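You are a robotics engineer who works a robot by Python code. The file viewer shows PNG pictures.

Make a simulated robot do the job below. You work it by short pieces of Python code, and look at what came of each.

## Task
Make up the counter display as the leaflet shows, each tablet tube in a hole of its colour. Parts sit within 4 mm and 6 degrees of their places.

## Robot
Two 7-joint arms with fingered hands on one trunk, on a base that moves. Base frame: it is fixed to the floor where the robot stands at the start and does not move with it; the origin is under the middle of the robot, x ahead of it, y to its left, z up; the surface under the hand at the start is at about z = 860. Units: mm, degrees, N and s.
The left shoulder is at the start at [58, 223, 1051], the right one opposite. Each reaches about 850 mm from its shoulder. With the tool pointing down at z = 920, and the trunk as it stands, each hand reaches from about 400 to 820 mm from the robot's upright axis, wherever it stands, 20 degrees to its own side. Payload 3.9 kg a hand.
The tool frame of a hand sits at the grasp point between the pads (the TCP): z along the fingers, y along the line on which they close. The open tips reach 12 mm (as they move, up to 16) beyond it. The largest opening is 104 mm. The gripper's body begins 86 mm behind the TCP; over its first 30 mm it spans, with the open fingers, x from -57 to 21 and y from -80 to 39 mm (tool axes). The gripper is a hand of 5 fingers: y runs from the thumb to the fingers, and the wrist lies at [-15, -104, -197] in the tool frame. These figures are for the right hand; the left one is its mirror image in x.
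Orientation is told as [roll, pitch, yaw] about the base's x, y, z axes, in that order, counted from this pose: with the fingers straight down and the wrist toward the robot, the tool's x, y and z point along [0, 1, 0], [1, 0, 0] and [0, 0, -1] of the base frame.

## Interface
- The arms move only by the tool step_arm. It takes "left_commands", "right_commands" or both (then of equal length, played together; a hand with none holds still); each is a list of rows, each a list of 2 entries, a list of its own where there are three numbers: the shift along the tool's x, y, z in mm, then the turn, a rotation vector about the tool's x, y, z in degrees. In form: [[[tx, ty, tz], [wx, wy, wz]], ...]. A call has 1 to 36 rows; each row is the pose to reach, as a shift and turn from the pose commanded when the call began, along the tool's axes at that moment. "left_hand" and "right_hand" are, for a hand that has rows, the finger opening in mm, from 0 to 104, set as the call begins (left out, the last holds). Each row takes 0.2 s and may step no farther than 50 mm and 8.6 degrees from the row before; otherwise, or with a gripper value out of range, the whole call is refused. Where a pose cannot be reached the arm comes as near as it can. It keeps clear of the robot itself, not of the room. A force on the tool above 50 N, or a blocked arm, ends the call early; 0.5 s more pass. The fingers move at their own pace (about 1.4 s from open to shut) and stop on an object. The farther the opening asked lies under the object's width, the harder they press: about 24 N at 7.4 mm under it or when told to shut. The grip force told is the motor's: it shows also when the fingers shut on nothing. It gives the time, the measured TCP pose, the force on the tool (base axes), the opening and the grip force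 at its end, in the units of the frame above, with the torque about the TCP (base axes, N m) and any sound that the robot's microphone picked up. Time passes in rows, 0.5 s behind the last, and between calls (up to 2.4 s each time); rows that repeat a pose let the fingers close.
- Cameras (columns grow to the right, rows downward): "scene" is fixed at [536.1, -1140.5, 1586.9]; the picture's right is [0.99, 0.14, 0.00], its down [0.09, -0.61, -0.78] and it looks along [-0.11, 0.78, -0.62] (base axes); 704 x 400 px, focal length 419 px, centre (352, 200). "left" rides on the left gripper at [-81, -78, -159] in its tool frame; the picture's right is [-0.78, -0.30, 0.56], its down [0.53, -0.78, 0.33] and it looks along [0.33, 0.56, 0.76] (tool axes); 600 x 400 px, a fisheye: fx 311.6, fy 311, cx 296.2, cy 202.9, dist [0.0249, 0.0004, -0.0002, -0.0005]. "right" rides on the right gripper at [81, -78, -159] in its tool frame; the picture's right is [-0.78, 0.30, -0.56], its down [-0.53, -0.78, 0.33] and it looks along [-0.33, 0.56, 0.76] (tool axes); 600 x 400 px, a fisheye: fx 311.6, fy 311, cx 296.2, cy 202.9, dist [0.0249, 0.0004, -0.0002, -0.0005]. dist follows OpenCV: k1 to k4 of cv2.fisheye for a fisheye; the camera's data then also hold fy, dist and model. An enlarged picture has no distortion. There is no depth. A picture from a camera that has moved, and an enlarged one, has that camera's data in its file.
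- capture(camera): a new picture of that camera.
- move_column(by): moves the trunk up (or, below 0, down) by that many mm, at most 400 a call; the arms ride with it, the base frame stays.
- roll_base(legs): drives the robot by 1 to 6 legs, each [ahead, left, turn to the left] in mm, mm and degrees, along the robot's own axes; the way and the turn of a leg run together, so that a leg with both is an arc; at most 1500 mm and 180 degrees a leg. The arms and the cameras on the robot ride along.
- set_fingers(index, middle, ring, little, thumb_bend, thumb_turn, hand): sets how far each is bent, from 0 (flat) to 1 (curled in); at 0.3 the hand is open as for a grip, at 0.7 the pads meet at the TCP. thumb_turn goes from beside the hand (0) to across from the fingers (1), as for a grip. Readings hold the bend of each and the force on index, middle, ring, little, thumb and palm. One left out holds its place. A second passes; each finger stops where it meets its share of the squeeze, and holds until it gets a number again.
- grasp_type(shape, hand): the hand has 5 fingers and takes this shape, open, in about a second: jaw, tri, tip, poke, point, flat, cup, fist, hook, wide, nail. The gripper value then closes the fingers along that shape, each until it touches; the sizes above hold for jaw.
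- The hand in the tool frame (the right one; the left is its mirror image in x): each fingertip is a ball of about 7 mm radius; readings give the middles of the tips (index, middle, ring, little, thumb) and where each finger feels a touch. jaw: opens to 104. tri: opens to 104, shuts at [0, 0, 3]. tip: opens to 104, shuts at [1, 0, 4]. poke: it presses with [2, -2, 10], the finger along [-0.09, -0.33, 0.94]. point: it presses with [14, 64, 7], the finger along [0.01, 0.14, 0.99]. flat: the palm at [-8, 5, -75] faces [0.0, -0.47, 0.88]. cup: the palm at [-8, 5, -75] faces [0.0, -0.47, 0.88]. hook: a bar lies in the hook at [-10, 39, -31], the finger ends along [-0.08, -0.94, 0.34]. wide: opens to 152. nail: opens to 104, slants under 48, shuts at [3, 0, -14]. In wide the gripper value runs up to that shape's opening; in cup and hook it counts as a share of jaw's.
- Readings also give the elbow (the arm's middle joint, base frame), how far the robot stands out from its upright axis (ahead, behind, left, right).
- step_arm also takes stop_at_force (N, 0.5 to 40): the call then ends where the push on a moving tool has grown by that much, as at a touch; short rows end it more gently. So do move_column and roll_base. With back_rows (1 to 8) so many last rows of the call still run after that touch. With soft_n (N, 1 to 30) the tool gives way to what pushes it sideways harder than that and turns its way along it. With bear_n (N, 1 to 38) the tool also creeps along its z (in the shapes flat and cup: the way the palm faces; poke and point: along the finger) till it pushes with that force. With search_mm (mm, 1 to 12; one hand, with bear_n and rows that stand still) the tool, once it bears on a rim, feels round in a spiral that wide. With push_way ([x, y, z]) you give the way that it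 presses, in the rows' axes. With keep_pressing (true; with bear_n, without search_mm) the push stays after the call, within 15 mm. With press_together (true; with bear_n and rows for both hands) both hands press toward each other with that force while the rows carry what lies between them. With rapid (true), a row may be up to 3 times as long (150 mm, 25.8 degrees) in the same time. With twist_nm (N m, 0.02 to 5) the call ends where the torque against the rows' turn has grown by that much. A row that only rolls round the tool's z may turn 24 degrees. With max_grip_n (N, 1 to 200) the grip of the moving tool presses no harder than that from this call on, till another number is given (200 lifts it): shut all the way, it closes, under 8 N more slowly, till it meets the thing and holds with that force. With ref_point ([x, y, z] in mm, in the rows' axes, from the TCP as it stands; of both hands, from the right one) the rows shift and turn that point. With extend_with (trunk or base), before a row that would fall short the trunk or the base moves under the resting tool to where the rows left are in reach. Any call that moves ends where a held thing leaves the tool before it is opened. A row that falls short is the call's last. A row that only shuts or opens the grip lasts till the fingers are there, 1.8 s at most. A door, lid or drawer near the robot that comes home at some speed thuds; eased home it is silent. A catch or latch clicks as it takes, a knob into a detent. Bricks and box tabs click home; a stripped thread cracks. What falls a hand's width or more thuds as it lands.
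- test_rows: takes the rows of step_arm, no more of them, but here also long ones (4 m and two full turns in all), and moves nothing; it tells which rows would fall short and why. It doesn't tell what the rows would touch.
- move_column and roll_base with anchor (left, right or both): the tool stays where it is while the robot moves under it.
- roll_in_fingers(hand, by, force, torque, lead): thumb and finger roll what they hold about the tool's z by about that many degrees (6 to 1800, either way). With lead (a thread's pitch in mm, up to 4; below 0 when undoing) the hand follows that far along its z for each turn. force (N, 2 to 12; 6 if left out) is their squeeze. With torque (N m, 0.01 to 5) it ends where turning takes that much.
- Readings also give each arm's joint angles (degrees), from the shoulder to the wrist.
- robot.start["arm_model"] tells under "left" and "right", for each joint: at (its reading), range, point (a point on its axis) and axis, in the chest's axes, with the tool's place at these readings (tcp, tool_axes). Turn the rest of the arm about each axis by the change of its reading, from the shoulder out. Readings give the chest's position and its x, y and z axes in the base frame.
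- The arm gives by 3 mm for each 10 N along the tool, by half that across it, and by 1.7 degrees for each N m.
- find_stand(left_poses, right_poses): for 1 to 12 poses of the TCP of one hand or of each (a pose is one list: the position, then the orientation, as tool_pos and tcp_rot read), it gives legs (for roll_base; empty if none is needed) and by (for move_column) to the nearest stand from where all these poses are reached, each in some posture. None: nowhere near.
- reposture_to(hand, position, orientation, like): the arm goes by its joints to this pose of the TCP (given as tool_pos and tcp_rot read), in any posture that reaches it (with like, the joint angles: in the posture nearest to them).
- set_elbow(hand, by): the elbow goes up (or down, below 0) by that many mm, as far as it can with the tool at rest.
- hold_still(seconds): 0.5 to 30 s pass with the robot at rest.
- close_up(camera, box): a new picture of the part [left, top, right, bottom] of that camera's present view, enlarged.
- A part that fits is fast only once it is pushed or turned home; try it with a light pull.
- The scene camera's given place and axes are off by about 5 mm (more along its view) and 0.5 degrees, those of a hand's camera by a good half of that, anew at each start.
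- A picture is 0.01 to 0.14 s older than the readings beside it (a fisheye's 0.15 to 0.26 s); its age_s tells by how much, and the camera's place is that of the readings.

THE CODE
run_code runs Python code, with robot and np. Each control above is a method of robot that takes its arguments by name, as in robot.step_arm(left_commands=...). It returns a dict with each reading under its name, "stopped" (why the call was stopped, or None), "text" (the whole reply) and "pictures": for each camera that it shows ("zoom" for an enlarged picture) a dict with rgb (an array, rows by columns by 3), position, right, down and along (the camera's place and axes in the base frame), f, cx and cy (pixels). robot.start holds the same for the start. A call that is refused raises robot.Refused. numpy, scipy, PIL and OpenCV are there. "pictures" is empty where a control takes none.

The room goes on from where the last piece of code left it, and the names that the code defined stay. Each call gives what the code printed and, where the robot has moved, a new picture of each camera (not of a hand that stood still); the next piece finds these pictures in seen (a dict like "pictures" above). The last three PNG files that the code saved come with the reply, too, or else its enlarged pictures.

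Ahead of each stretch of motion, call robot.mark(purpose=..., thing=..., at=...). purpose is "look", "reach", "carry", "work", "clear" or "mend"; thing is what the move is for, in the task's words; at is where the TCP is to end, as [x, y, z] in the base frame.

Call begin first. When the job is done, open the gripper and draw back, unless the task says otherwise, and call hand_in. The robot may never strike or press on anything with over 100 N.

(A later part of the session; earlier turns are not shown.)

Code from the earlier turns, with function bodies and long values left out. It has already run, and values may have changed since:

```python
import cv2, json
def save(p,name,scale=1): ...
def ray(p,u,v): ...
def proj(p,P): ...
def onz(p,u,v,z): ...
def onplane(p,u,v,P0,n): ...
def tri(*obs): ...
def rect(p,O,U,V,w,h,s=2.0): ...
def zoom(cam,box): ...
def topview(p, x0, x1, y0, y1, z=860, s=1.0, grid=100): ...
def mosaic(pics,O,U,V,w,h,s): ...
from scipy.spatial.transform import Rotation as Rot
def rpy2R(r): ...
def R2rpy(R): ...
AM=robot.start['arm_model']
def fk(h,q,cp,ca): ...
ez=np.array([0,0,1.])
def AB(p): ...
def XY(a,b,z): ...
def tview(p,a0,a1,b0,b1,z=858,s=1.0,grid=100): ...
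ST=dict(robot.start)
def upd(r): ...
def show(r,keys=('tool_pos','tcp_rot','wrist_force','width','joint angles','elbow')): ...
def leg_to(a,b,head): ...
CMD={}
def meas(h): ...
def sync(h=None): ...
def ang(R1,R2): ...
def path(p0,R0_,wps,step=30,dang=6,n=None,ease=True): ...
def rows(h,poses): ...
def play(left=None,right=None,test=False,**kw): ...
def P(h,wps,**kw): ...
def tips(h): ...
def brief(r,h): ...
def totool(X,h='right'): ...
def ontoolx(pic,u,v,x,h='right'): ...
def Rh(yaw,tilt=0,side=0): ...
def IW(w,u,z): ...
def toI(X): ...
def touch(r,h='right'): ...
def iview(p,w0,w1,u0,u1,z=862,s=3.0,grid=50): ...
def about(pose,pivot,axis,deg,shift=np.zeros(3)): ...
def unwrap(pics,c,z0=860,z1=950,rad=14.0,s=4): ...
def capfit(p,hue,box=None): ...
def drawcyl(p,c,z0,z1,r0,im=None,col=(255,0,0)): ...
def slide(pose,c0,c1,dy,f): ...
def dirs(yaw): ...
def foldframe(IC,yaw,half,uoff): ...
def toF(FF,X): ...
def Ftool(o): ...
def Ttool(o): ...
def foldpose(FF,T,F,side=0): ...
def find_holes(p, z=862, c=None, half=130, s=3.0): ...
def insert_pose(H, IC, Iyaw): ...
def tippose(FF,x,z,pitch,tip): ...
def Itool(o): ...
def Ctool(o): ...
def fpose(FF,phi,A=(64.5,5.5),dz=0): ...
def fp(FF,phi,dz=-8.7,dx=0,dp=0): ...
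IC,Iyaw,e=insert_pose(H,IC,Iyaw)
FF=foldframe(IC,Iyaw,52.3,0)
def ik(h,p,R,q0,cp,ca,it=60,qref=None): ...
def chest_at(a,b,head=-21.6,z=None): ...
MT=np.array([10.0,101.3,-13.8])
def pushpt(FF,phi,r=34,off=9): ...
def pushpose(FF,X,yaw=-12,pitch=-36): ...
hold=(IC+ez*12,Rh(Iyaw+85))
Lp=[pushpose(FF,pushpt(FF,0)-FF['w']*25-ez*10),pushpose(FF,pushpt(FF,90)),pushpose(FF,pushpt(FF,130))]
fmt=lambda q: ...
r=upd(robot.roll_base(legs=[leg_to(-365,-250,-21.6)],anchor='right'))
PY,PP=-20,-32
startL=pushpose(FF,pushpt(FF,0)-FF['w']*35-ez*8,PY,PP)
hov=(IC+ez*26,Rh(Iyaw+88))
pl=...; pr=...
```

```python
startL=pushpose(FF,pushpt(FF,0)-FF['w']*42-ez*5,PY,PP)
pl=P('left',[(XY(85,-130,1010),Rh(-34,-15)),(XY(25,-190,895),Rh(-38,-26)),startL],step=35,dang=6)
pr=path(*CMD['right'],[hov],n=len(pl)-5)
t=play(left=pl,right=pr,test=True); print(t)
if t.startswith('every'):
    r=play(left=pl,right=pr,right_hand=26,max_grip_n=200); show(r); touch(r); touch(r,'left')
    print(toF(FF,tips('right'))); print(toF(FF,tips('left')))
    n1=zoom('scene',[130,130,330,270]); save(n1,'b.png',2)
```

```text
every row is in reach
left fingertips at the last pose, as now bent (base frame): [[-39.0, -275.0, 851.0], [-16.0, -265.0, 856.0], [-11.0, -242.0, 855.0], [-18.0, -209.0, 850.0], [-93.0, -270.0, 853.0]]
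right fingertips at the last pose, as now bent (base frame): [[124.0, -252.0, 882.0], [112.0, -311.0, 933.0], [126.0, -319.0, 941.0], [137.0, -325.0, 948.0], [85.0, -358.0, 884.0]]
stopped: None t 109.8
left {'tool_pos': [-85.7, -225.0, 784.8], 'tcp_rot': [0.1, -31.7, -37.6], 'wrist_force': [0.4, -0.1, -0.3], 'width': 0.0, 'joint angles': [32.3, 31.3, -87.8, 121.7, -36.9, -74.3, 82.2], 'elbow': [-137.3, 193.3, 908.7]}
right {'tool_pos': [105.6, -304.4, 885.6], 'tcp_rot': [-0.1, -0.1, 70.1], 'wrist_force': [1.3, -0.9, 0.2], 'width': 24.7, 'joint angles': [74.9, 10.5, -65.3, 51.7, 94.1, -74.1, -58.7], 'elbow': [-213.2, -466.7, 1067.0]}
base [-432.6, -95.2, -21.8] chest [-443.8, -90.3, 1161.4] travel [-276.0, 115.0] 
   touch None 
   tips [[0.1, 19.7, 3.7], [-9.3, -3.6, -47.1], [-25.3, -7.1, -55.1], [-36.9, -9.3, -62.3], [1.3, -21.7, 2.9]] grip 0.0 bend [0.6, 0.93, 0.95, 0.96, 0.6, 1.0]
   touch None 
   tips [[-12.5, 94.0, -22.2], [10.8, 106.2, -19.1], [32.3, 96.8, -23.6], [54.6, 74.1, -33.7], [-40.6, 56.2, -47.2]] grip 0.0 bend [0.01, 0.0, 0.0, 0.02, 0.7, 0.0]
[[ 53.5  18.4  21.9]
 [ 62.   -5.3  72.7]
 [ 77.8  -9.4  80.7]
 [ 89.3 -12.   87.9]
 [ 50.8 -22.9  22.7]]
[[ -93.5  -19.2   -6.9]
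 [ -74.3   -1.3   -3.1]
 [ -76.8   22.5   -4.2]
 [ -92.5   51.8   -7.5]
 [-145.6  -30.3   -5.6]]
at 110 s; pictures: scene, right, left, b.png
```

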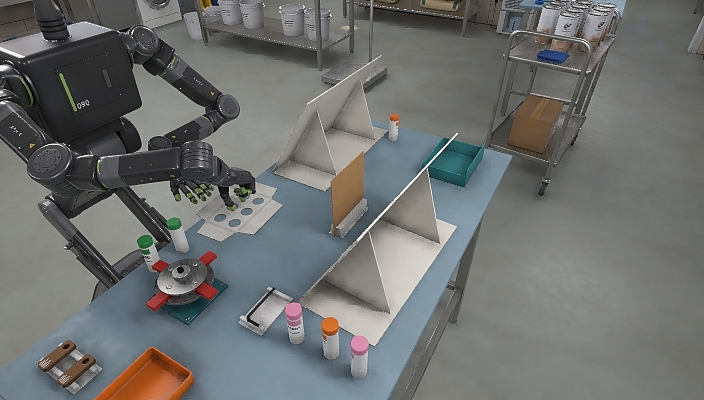

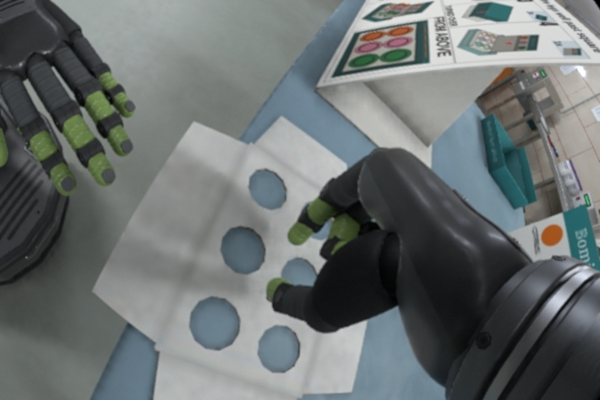

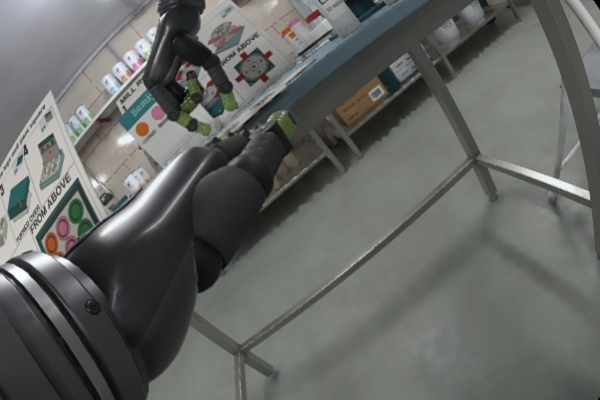

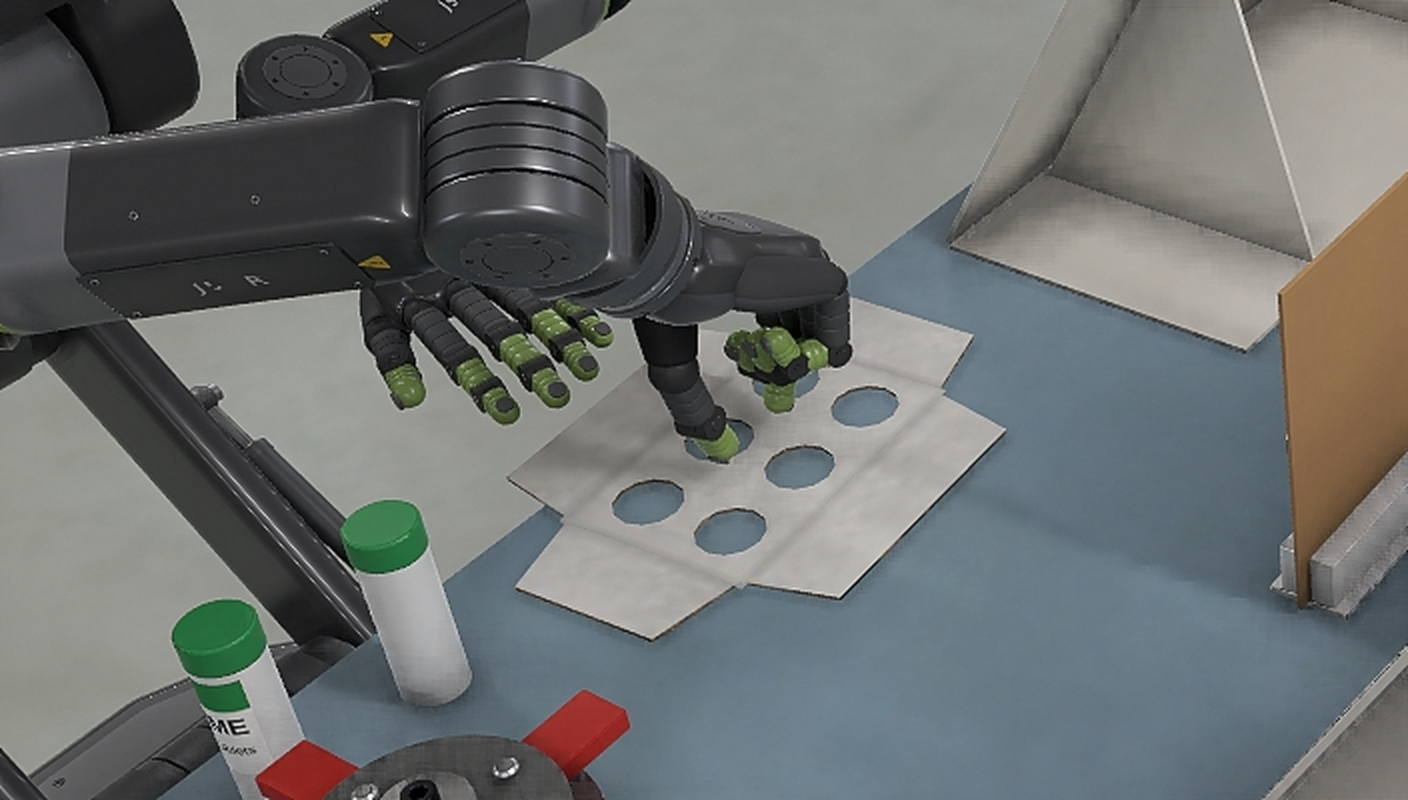

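```python
MT=np.array([10.8,106.2,-19.1])
robot.mark(purpose='work',thing='fold the near leg of the insert',at=pushpose(FF,pushpt(FF,125),PY,PP)[0].tolist())
hq=(IC+ez*11+FF['u']*2+FF['w']*1,Rh(Iyaw+89))
r=play(right=P('right',[hq],n=3)+[hq]*4,bear_n=17); brief(r,'right'); touch(r); print(toF(FF,tips('right'))[[0,4]])
def PQ(ph,r=34,uo=-10,dz=0): return pushpose(FF,pushpt(FF,ph,r)+FF['u']*uo+ez*dz,PY,PP)
ps=P('left',[(PQ(0,dz=-4)[0]-FF['w']*22,PQ(0)[1]),PQ(0,dz=-3)],n=4)+[PQ(ph) for ph in(5,14,24,34,42,45,45,45)]
r=play(left=ps,stop_at_force=14); brief(r,'left'); touch(r,'left'); print(r.get('left_mean force')); brief(r,'right'); print(toF(FF,tips('left'))[1:3])
n1=zoom('scene',[175,165,305,255]); save(n1,'b.png',2)
```

```text
stopped: None | t 111.7 | pos [106.3, -302.5, 873.8] rot [-0.1, 0.0, 71.1] F [-3.0, -3.0, 17.7] T [-0.2, 0.18, -0.01] w 25.0 ff [5.4, 0.0, 0.0, 0.0, 12.7, 0.1]
    ["right joints allow a turn about the tool's z of: [170.0, -20.0]"]
   touch [[3.4, 21.2, 11.7], None, None, None, [4.1, -24.6, 12.3]] 
   tips [[-0.1, 18.9, 3.8], [-9.3, -3.6, -47.1], [-25.3, -7.1, -55.1], [-36.9, -9.3, -62.3], [1.4, -21.1, 2.7]] grip 0.0 bend [0.6, 0.93, 0.95, 0.96, 0.6, 1.0]
[[ 53.4  19.6  10. ]
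 [ 51.2 -20.3  11.1]]
stopped: None | t 115.8 | pos [-47.8, -248.2, 807.7] rot [0.1, -31.9, -37.6] F [-1.4, 0.2, -3.3] T [0.11, 0.18, 0.0] w 96.0 ff [0.0, 3.3, 0.1, 0.0, 0.0, 0.0]
    ["left joints allow a turn about the tool's z of: [110.0, -90.0]"]
   touch [None, [15.1, 113.2, -17.2], None, None, None] 
   tips [[-10.9, 96.2, -24.4], [10.8, 105.0, -17.9], [32.8, 97.3, -21.7], [53.7, 73.4, -33.4], [-40.6, 56.2, -47.2]] grip 0.1 bend [0.0, 0.01, 0.0, 0.02, 0.7, 0.0]
[-1.57, 0.7, -3.02]
stopped: None | t 115.8 | pos [108.0, -300.6, 874.2] rot [-0.2, -0.7, 71.1] F [-0.8, 0.2, 15.5] T [0.2, -0.03, -0.02] w 27.0 ff [12.4, 0.0, 0.0, 0.1, 4.1, 0.0]
    ["left joints allow a turn about the tool's z of: [110.0, -90.0]"]
[[-31.7 -11.6  18.4]
 [-32.4  12.   17.6]]
at 116 s; pictures: scene, right, left, b.png
```

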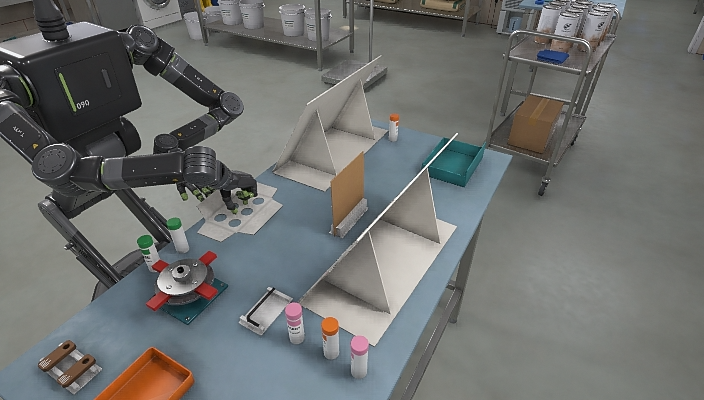

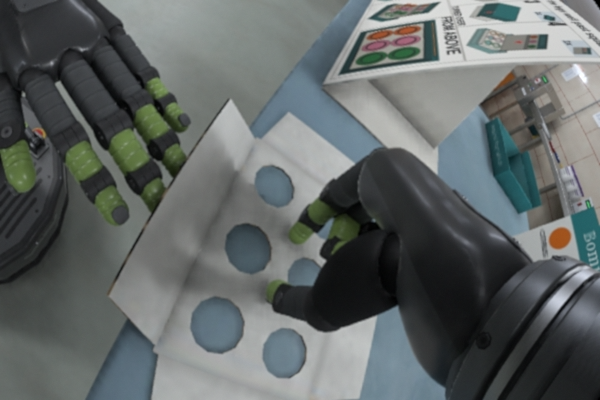

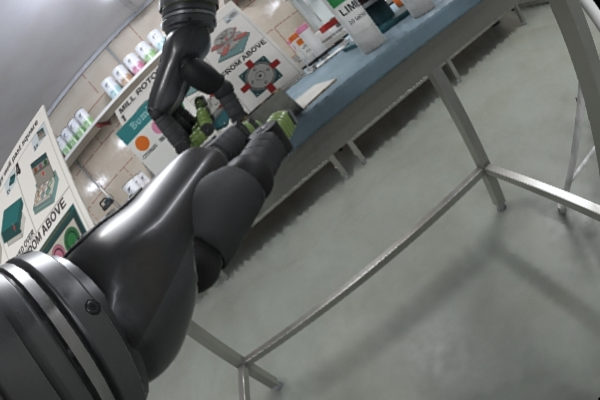

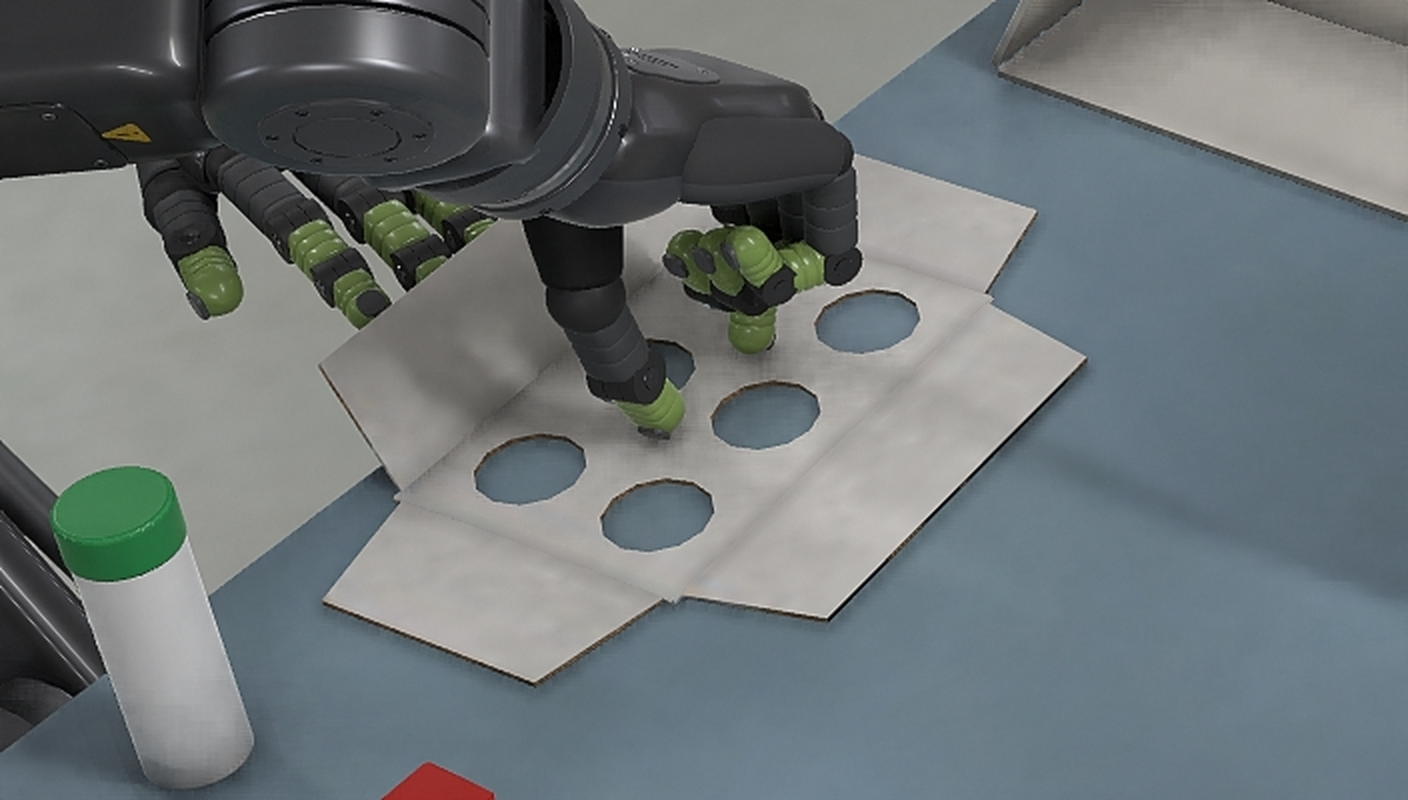

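```python
HW,HL=52.3,80.3
def legpts(IC,yaw,k,phi):
    # k: 0 near(-w),1 left(+u),2 far(+w),3 right(-u) of the insert's own axes
    w,u=dirs(yaw); out=[-w,u,w,-u][k]; al=np.cross(ez,out); h=[HW,HL][k%2]; half=[HL,HW][k%2]
    c=np.array([IC[0],IC[1],861.5])+out*h; d=out*np.cos(np.radians(phi))+ez*np.sin(np.radians(phi))
    return np.array([c+al*(half-3),c+45*d+al*(half-13.3),c+45*d-al*(half-13.3),c-al*(half-3)])
def overlay(p,items,im=None):
    im=p['rgb'].copy() if im is None else im
    for pts,col in items: cv2.polylines(im,[(proj(p,pts)*16).astype(np.int32)],False,col,1,cv2.LINE_AA,4)
    return im
ps=[PQ(ph) for ph in(52,64,78,92,104,114,120,122,122,122)]
r=play(left=ps); brief(r,'left'); print(r.get('left_mean force'),r.get('left_touch')); brief(r,'right'); print(toF(FF,tips('left'))[1:3])
f1=zoom('right',[110,90,390,400]); s1=zoom('scene',[185,175,295,250])
cols=[(255,0,0),(0,160,0),(0,0,255)]
save(overlay(f1,[(legpts(IC,Iyaw,0,a),c) for a,c in zip((110,120,130),cols)]),'a.png',1.5); save(s1,'b.png',2)
```

```text
stopped: None | t 118.3 | pos [-8.9, -259.3, 826.0] rot [0.2, -32.4, -37.7] F [-1.7, 0.5, 0.0] T [-0.04, -0.15, 0.01] w 96.0 ff [0.1, 0.0, 1.6, 0.0, 0.1, 0.0]
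    ["left joints allow a turn about the tool's z of: [110.0, -90.0]"]
[-1.99, 0.59, 0.72] [None, None, [35.9, 105.4, -22.3], None, None]
stopped: None | t 118.3 | pos [107.5, -299.4, 873.3] rot [-0.3, -0.4, 71.2] F [0.2, 3.0, 16.0] T [-0.05, 0.07, 0.0] w 26.4 ff [6.2, 0.0, 0.1, 0.0, 10.0, 0.0]
    ["left joints allow a turn about the tool's z of: [110.0, -90.0]"]
[[ 7.6 -9.3 52.1]
 [ 6.5 13.1 38.8]]
at 118 s; pictures: scene, left, a.png, b.png
```

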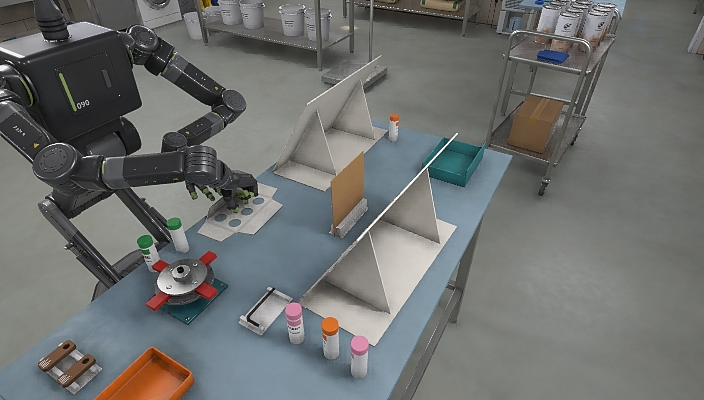

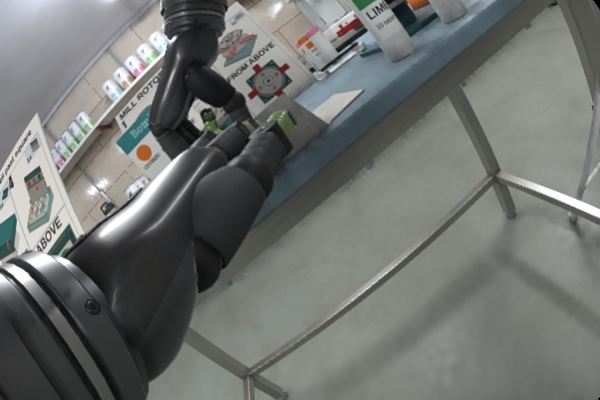

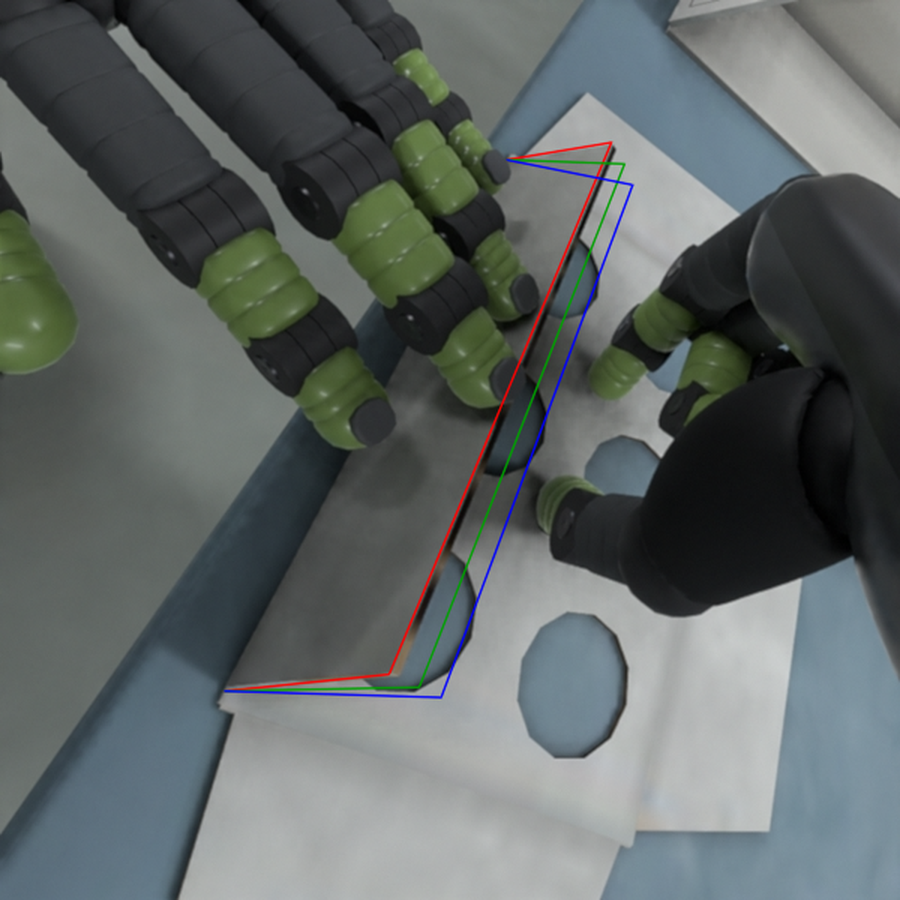

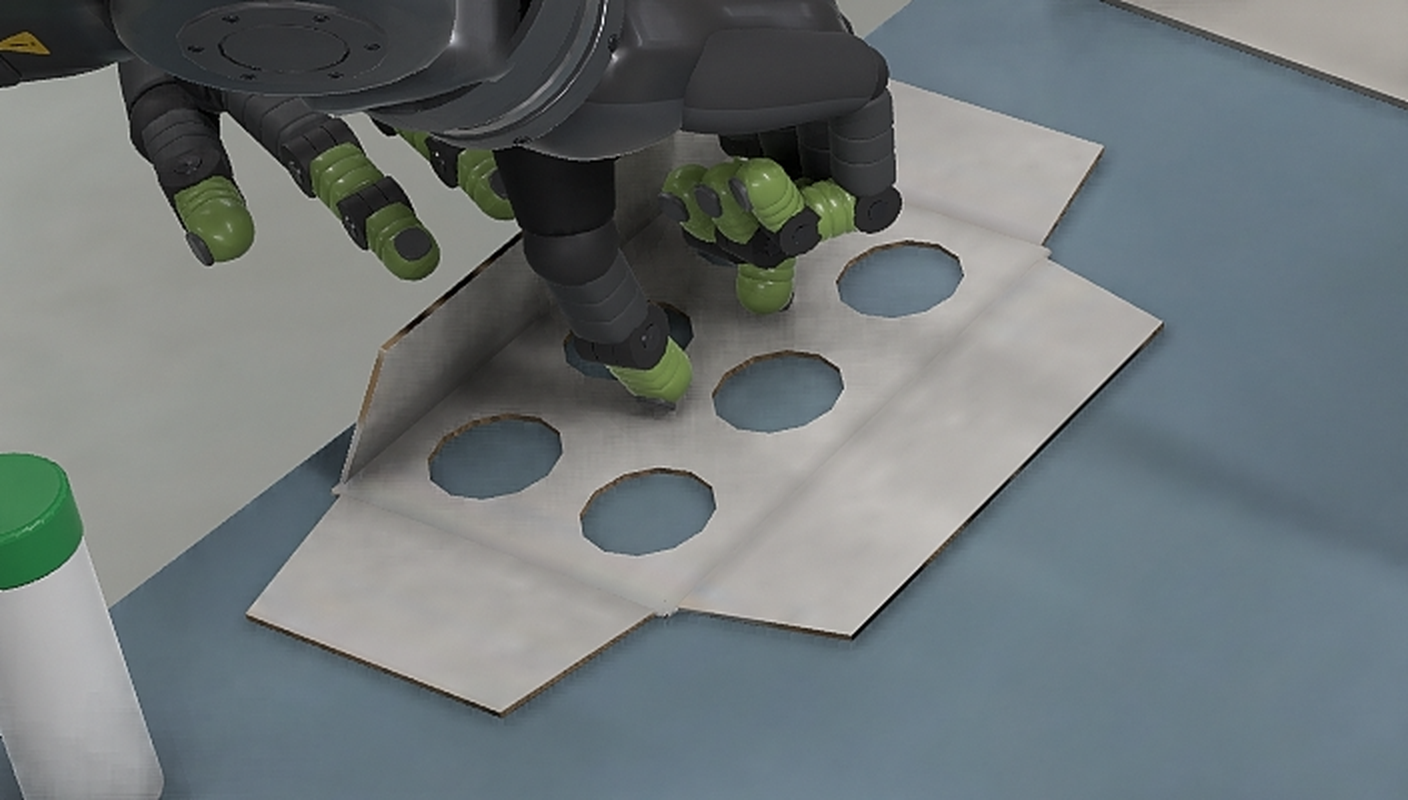

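```python
def legangle(p,IC,yaw,k,uv,corner):
    phs=np.arange(30,150,0.5); d=[np.linalg.norm(proj(p,legpts(IC,yaw,k,a)[corner])-np.array(uv)) for a in phs]; i=int(np.argmin(d)); return phs[i],round(d[i],1)
print(legangle(f1,IC,Iyaw,0,(396/1.5,675/1.5),1),legangle(f1,IC,Iyaw,0,(613/1.5,147/1.5),2))
q=pushpose(FF,FF['O']-FF['w']*30+ez*27-FF['u']*10,PY,PP)
r=play(left=P('left',[q],n=4)); brief(r,'left'); print(toF(FF,tips('left'))[1:3])
f1=zoom('right',[60,70,390,400]); s1=zoom('scene',[185,175,295,250])
save(overlay(f1,[(legpts(IC,Iyaw,0,a),c) for a,c in zip((70,80,90),cols)]),'a.png',1.5); save(s1,'b.png',2)
```

```text
(np.float64(112.0), np.float64(1.1)) (np.float64(112.0), np.float64(0.8))
stopped: None | t 119.7 | pos [-47.7, -246.7, 819.6] rot [0.2, -32.9, -37.6] F [-1.7, 1.1, 3.1] T [-0.2, -0.43, -0.03] w 96.0 ff [0.0, 4.0, 0.1, 0.0, 0.1, 0.0]
    ["left joints allow a turn about the tool's z of: [110.0, -90.0]"]
[[-33.4 -10.3  34.1]
 [-33.6  14.7  34.8]]
at 120 s; pictures: scene, left, a.png, b.png
```

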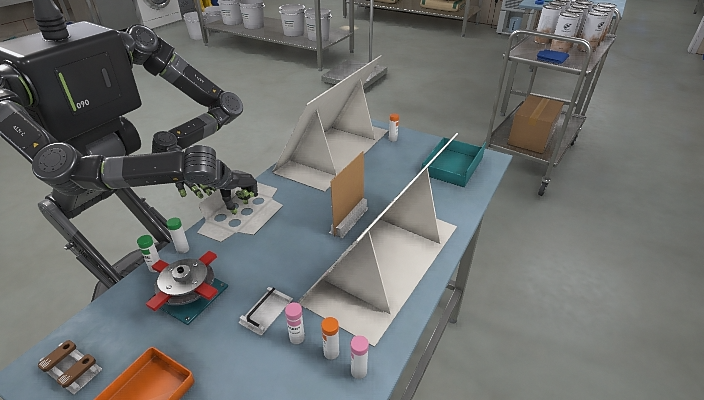

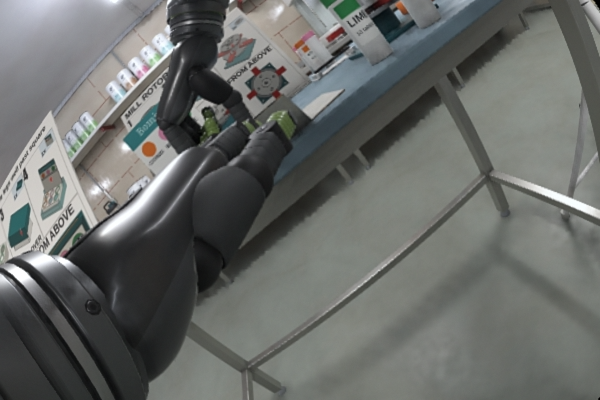

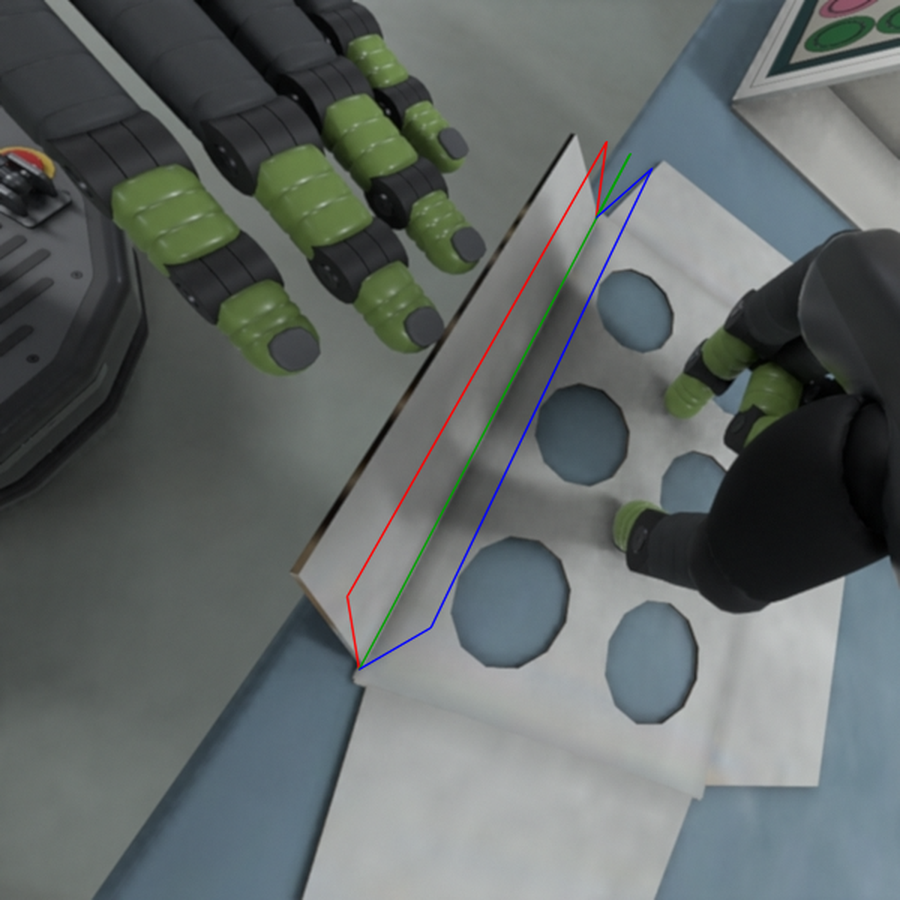

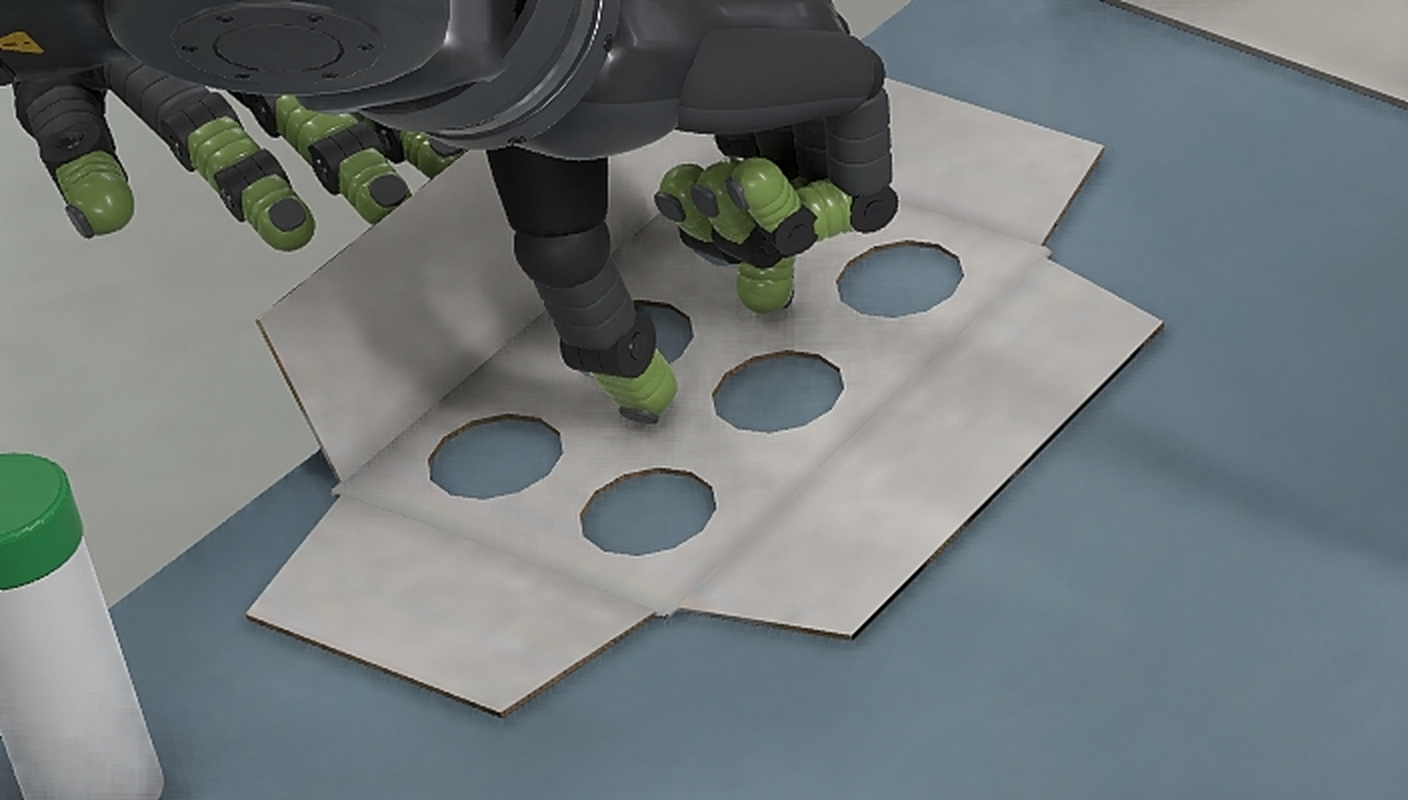

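```python
print(legangle(f1,IC,Iyaw,0,(294/1.5,573/1.5),1),legangle(f1,IC,Iyaw,0,(573/1.5,134/1.5),2))
def PQ(ph,r=None,uo=-10,dz=0):
    r=np.interp(ph,[45,90,150],[34,30,29]) if r is None else r
    return pushpose(FF,pushpt(FF,ph,r,np.interp(ph,[45,90],[9,8]))+FF['u']*uo+ez*dz,PY,np.interp(ph,[30,60,100,150],[-32,-26,-10,8]))
q=pushpose(FF,FF['O']-FF['w']*36+ez*25-FF['u']*10,PY,-30)
ps=[q]+[PQ(ph) for ph in(55,68,82,96,110,123,135,144,150,150,150,150)]
print(play(left=ps,test=True))
r=play(left=ps); brief(r,'left'); print(r.get('left_mean force'),r.get('left_touch')); brief(r,'right'); print(toF(FF,tips('left'))[1:3])
f1=zoom('right',[110,90,390,400]); s1=zoom('scene',[185,175,295,250])
save(overlay(f1,[(legpts(IC,Iyaw,0,a),c) for a,c in zip((130,140,150),cols)]),'a.png',1.5); save(s1,'b.png',2)
```

```text
(np.float64(57.0), np.float64(2.7)) (np.float64(57.0), np.float64(2.3))
every row is in reach
left fingertips at the last pose, as now bent (base frame): [[51.0, -315.0, 891.0], [72.0, -304.0, 885.0], [79.0, -281.0, 888.0], [75.0, -251.0, 902.0], [5.0, -316.0, 919.0]]
stopped: None | t 123.0 | pos [-21.7, -246.4, 882.3] rot [0.2, 7.6, -37.6] F [-2.8, 0.7, 1.4] T [-0.04, -0.11, -0.05] w 96.0 ff [0.1, 2.3, 0.0, 0.1, 0.1, 0.0]
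    ["left joints allow a turn about the tool's z of: [160.0, -110.0]"]
[-1.69, 0.05, 1.95] [None, [14.3, 109.5, -11.9], None, None, None]
stopped: None | t 123.0 | pos [106.4, -303.0, 875.2] rot [-0.1, -0.2, 71.2] F [-2.6, -2.0, 17.3] T [-0.06, 0.08, 0.07] w 23.5 ff [7.9, 0.0, 0.1, 0.0, 9.5, 0.1]
    ["left joints allow a turn about the tool's z of: [160.0, -110.0]"]
[[ 13.1 -10.   23.3]
 [ 18.   12.   31.2]]
at 123 s; pictures: scene, right, left, a.png, b.png
```

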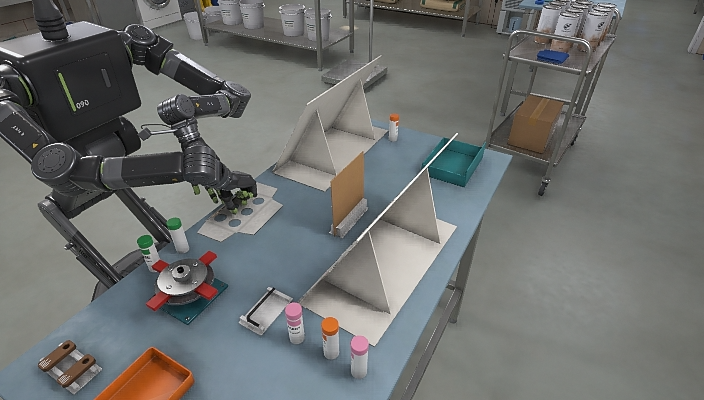

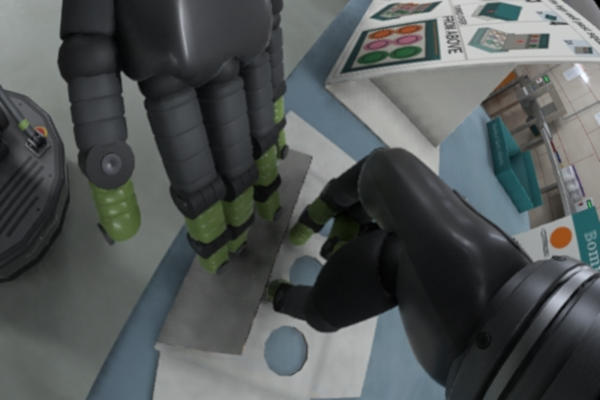

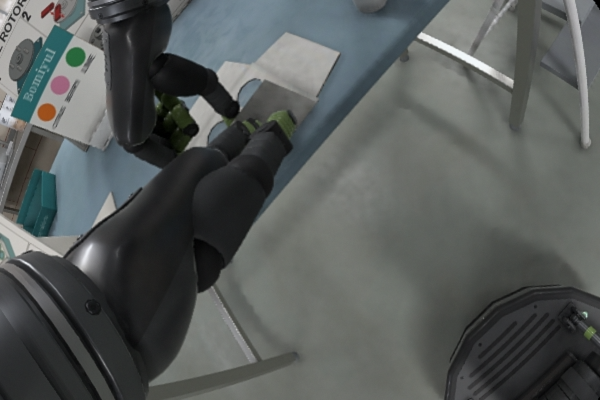

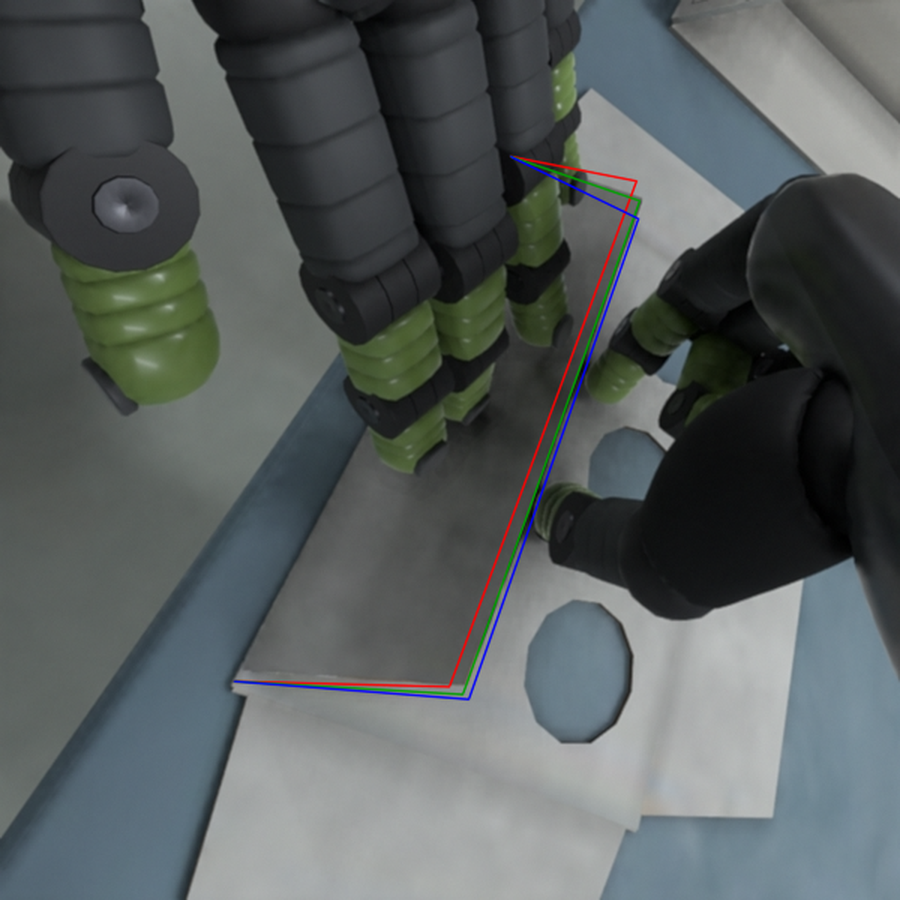

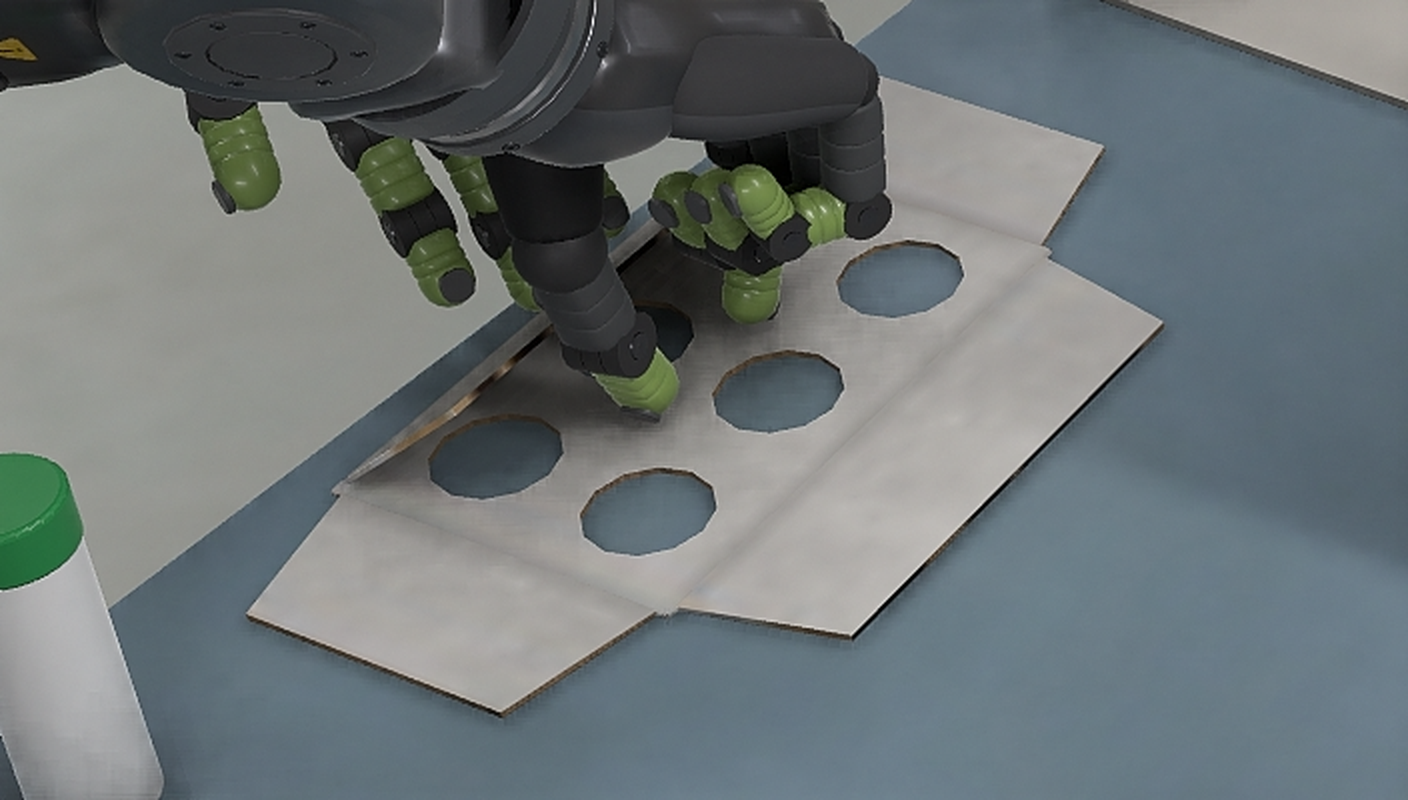

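```python
print(legangle(f1,IC,Iyaw,0,(462/1.5,686/1.5),1),legangle(f1,IC,Iyaw,0,(640/1.5,199/1.5),2))
r=play(left=[PQ(ph,r=31) for ph in(156,161,161,161)]); brief(r,'left'); print(r.get('left_mean force'),toF(FF,tips('left'))[1:3])
f1=zoom('right',[110,90,390,400])
save(overlay(f1,[(legpts(IC,Iyaw,0,a),c) for a,c in zip((140,150,160),cols)]),'a.png',1.5)
s1=zoom('scene',[195,200,255,245]); save(overlay(s1,[(legpts(IC,Iyaw,0,a),c) for a,c in zip((140,150,160),cols)]),'c.png',1.5)
q=pushpose(FF,FF['O']-FF['w']*36+ez*28-FF['u']*10,PY,-8)
r=play(left=[PQ(150),PQ(130),pushpose(FF,pushpt(FF,105,29,9)-FF['u']*10,PY,0),pushpose(FF,pushpt(FF,80,29,12)-FF['u']*10,PY,-5),q,q]); brief(r,'left'); print(toF(FF,tips('left'))[1:3])
f2=zoom('right',[60,70,390,400])
save(overlay(f2,[(legpts(IC,Iyaw,0,a),c) for a,c in zip((70,80,90),cols)]),'b.png',1.5)
```

```text
(np.float64(137.0), np.float64(4.3)) (np.float64(139.5), np.float64(0.7))
stopped: None | t 124.4 | pos [-16.2, -248.1, 878.1] rot [0.3, 7.5, -37.5] F [0.0, 0.4, 1.7] T [-0.08, -0.2, -0.03] w 96.0 ff [0.1, 1.8, 0.1, 0.1, 0.1, 0.0]
    ["left joints allow a turn about the tool's z of: [160.0, -100.0]"]
[-0.89, 0.56, 1.37] [[ 26.6 -11.1  26.2]
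 [ 21.6  12.4  26.8]]
stopped: None | t 126.9 | pos [-70.7, -232.2, 855.5] rot [0.1, -7.9, -37.6] F [0.5, -0.1, -0.1] T [0.01, 0.03, 0.03] w 96.0 ff [0.0, 0.1, 0.0, 0.0, 0.0, 0.1]
    ["left joints allow a turn about the tool's z of: [250.0, -30.0]"]
[[-36.7 -11.   29.3]
 [-39.   13.2  32.8]]
at 127 s; pictures: scene, left, a.png, c.png, b.png
```

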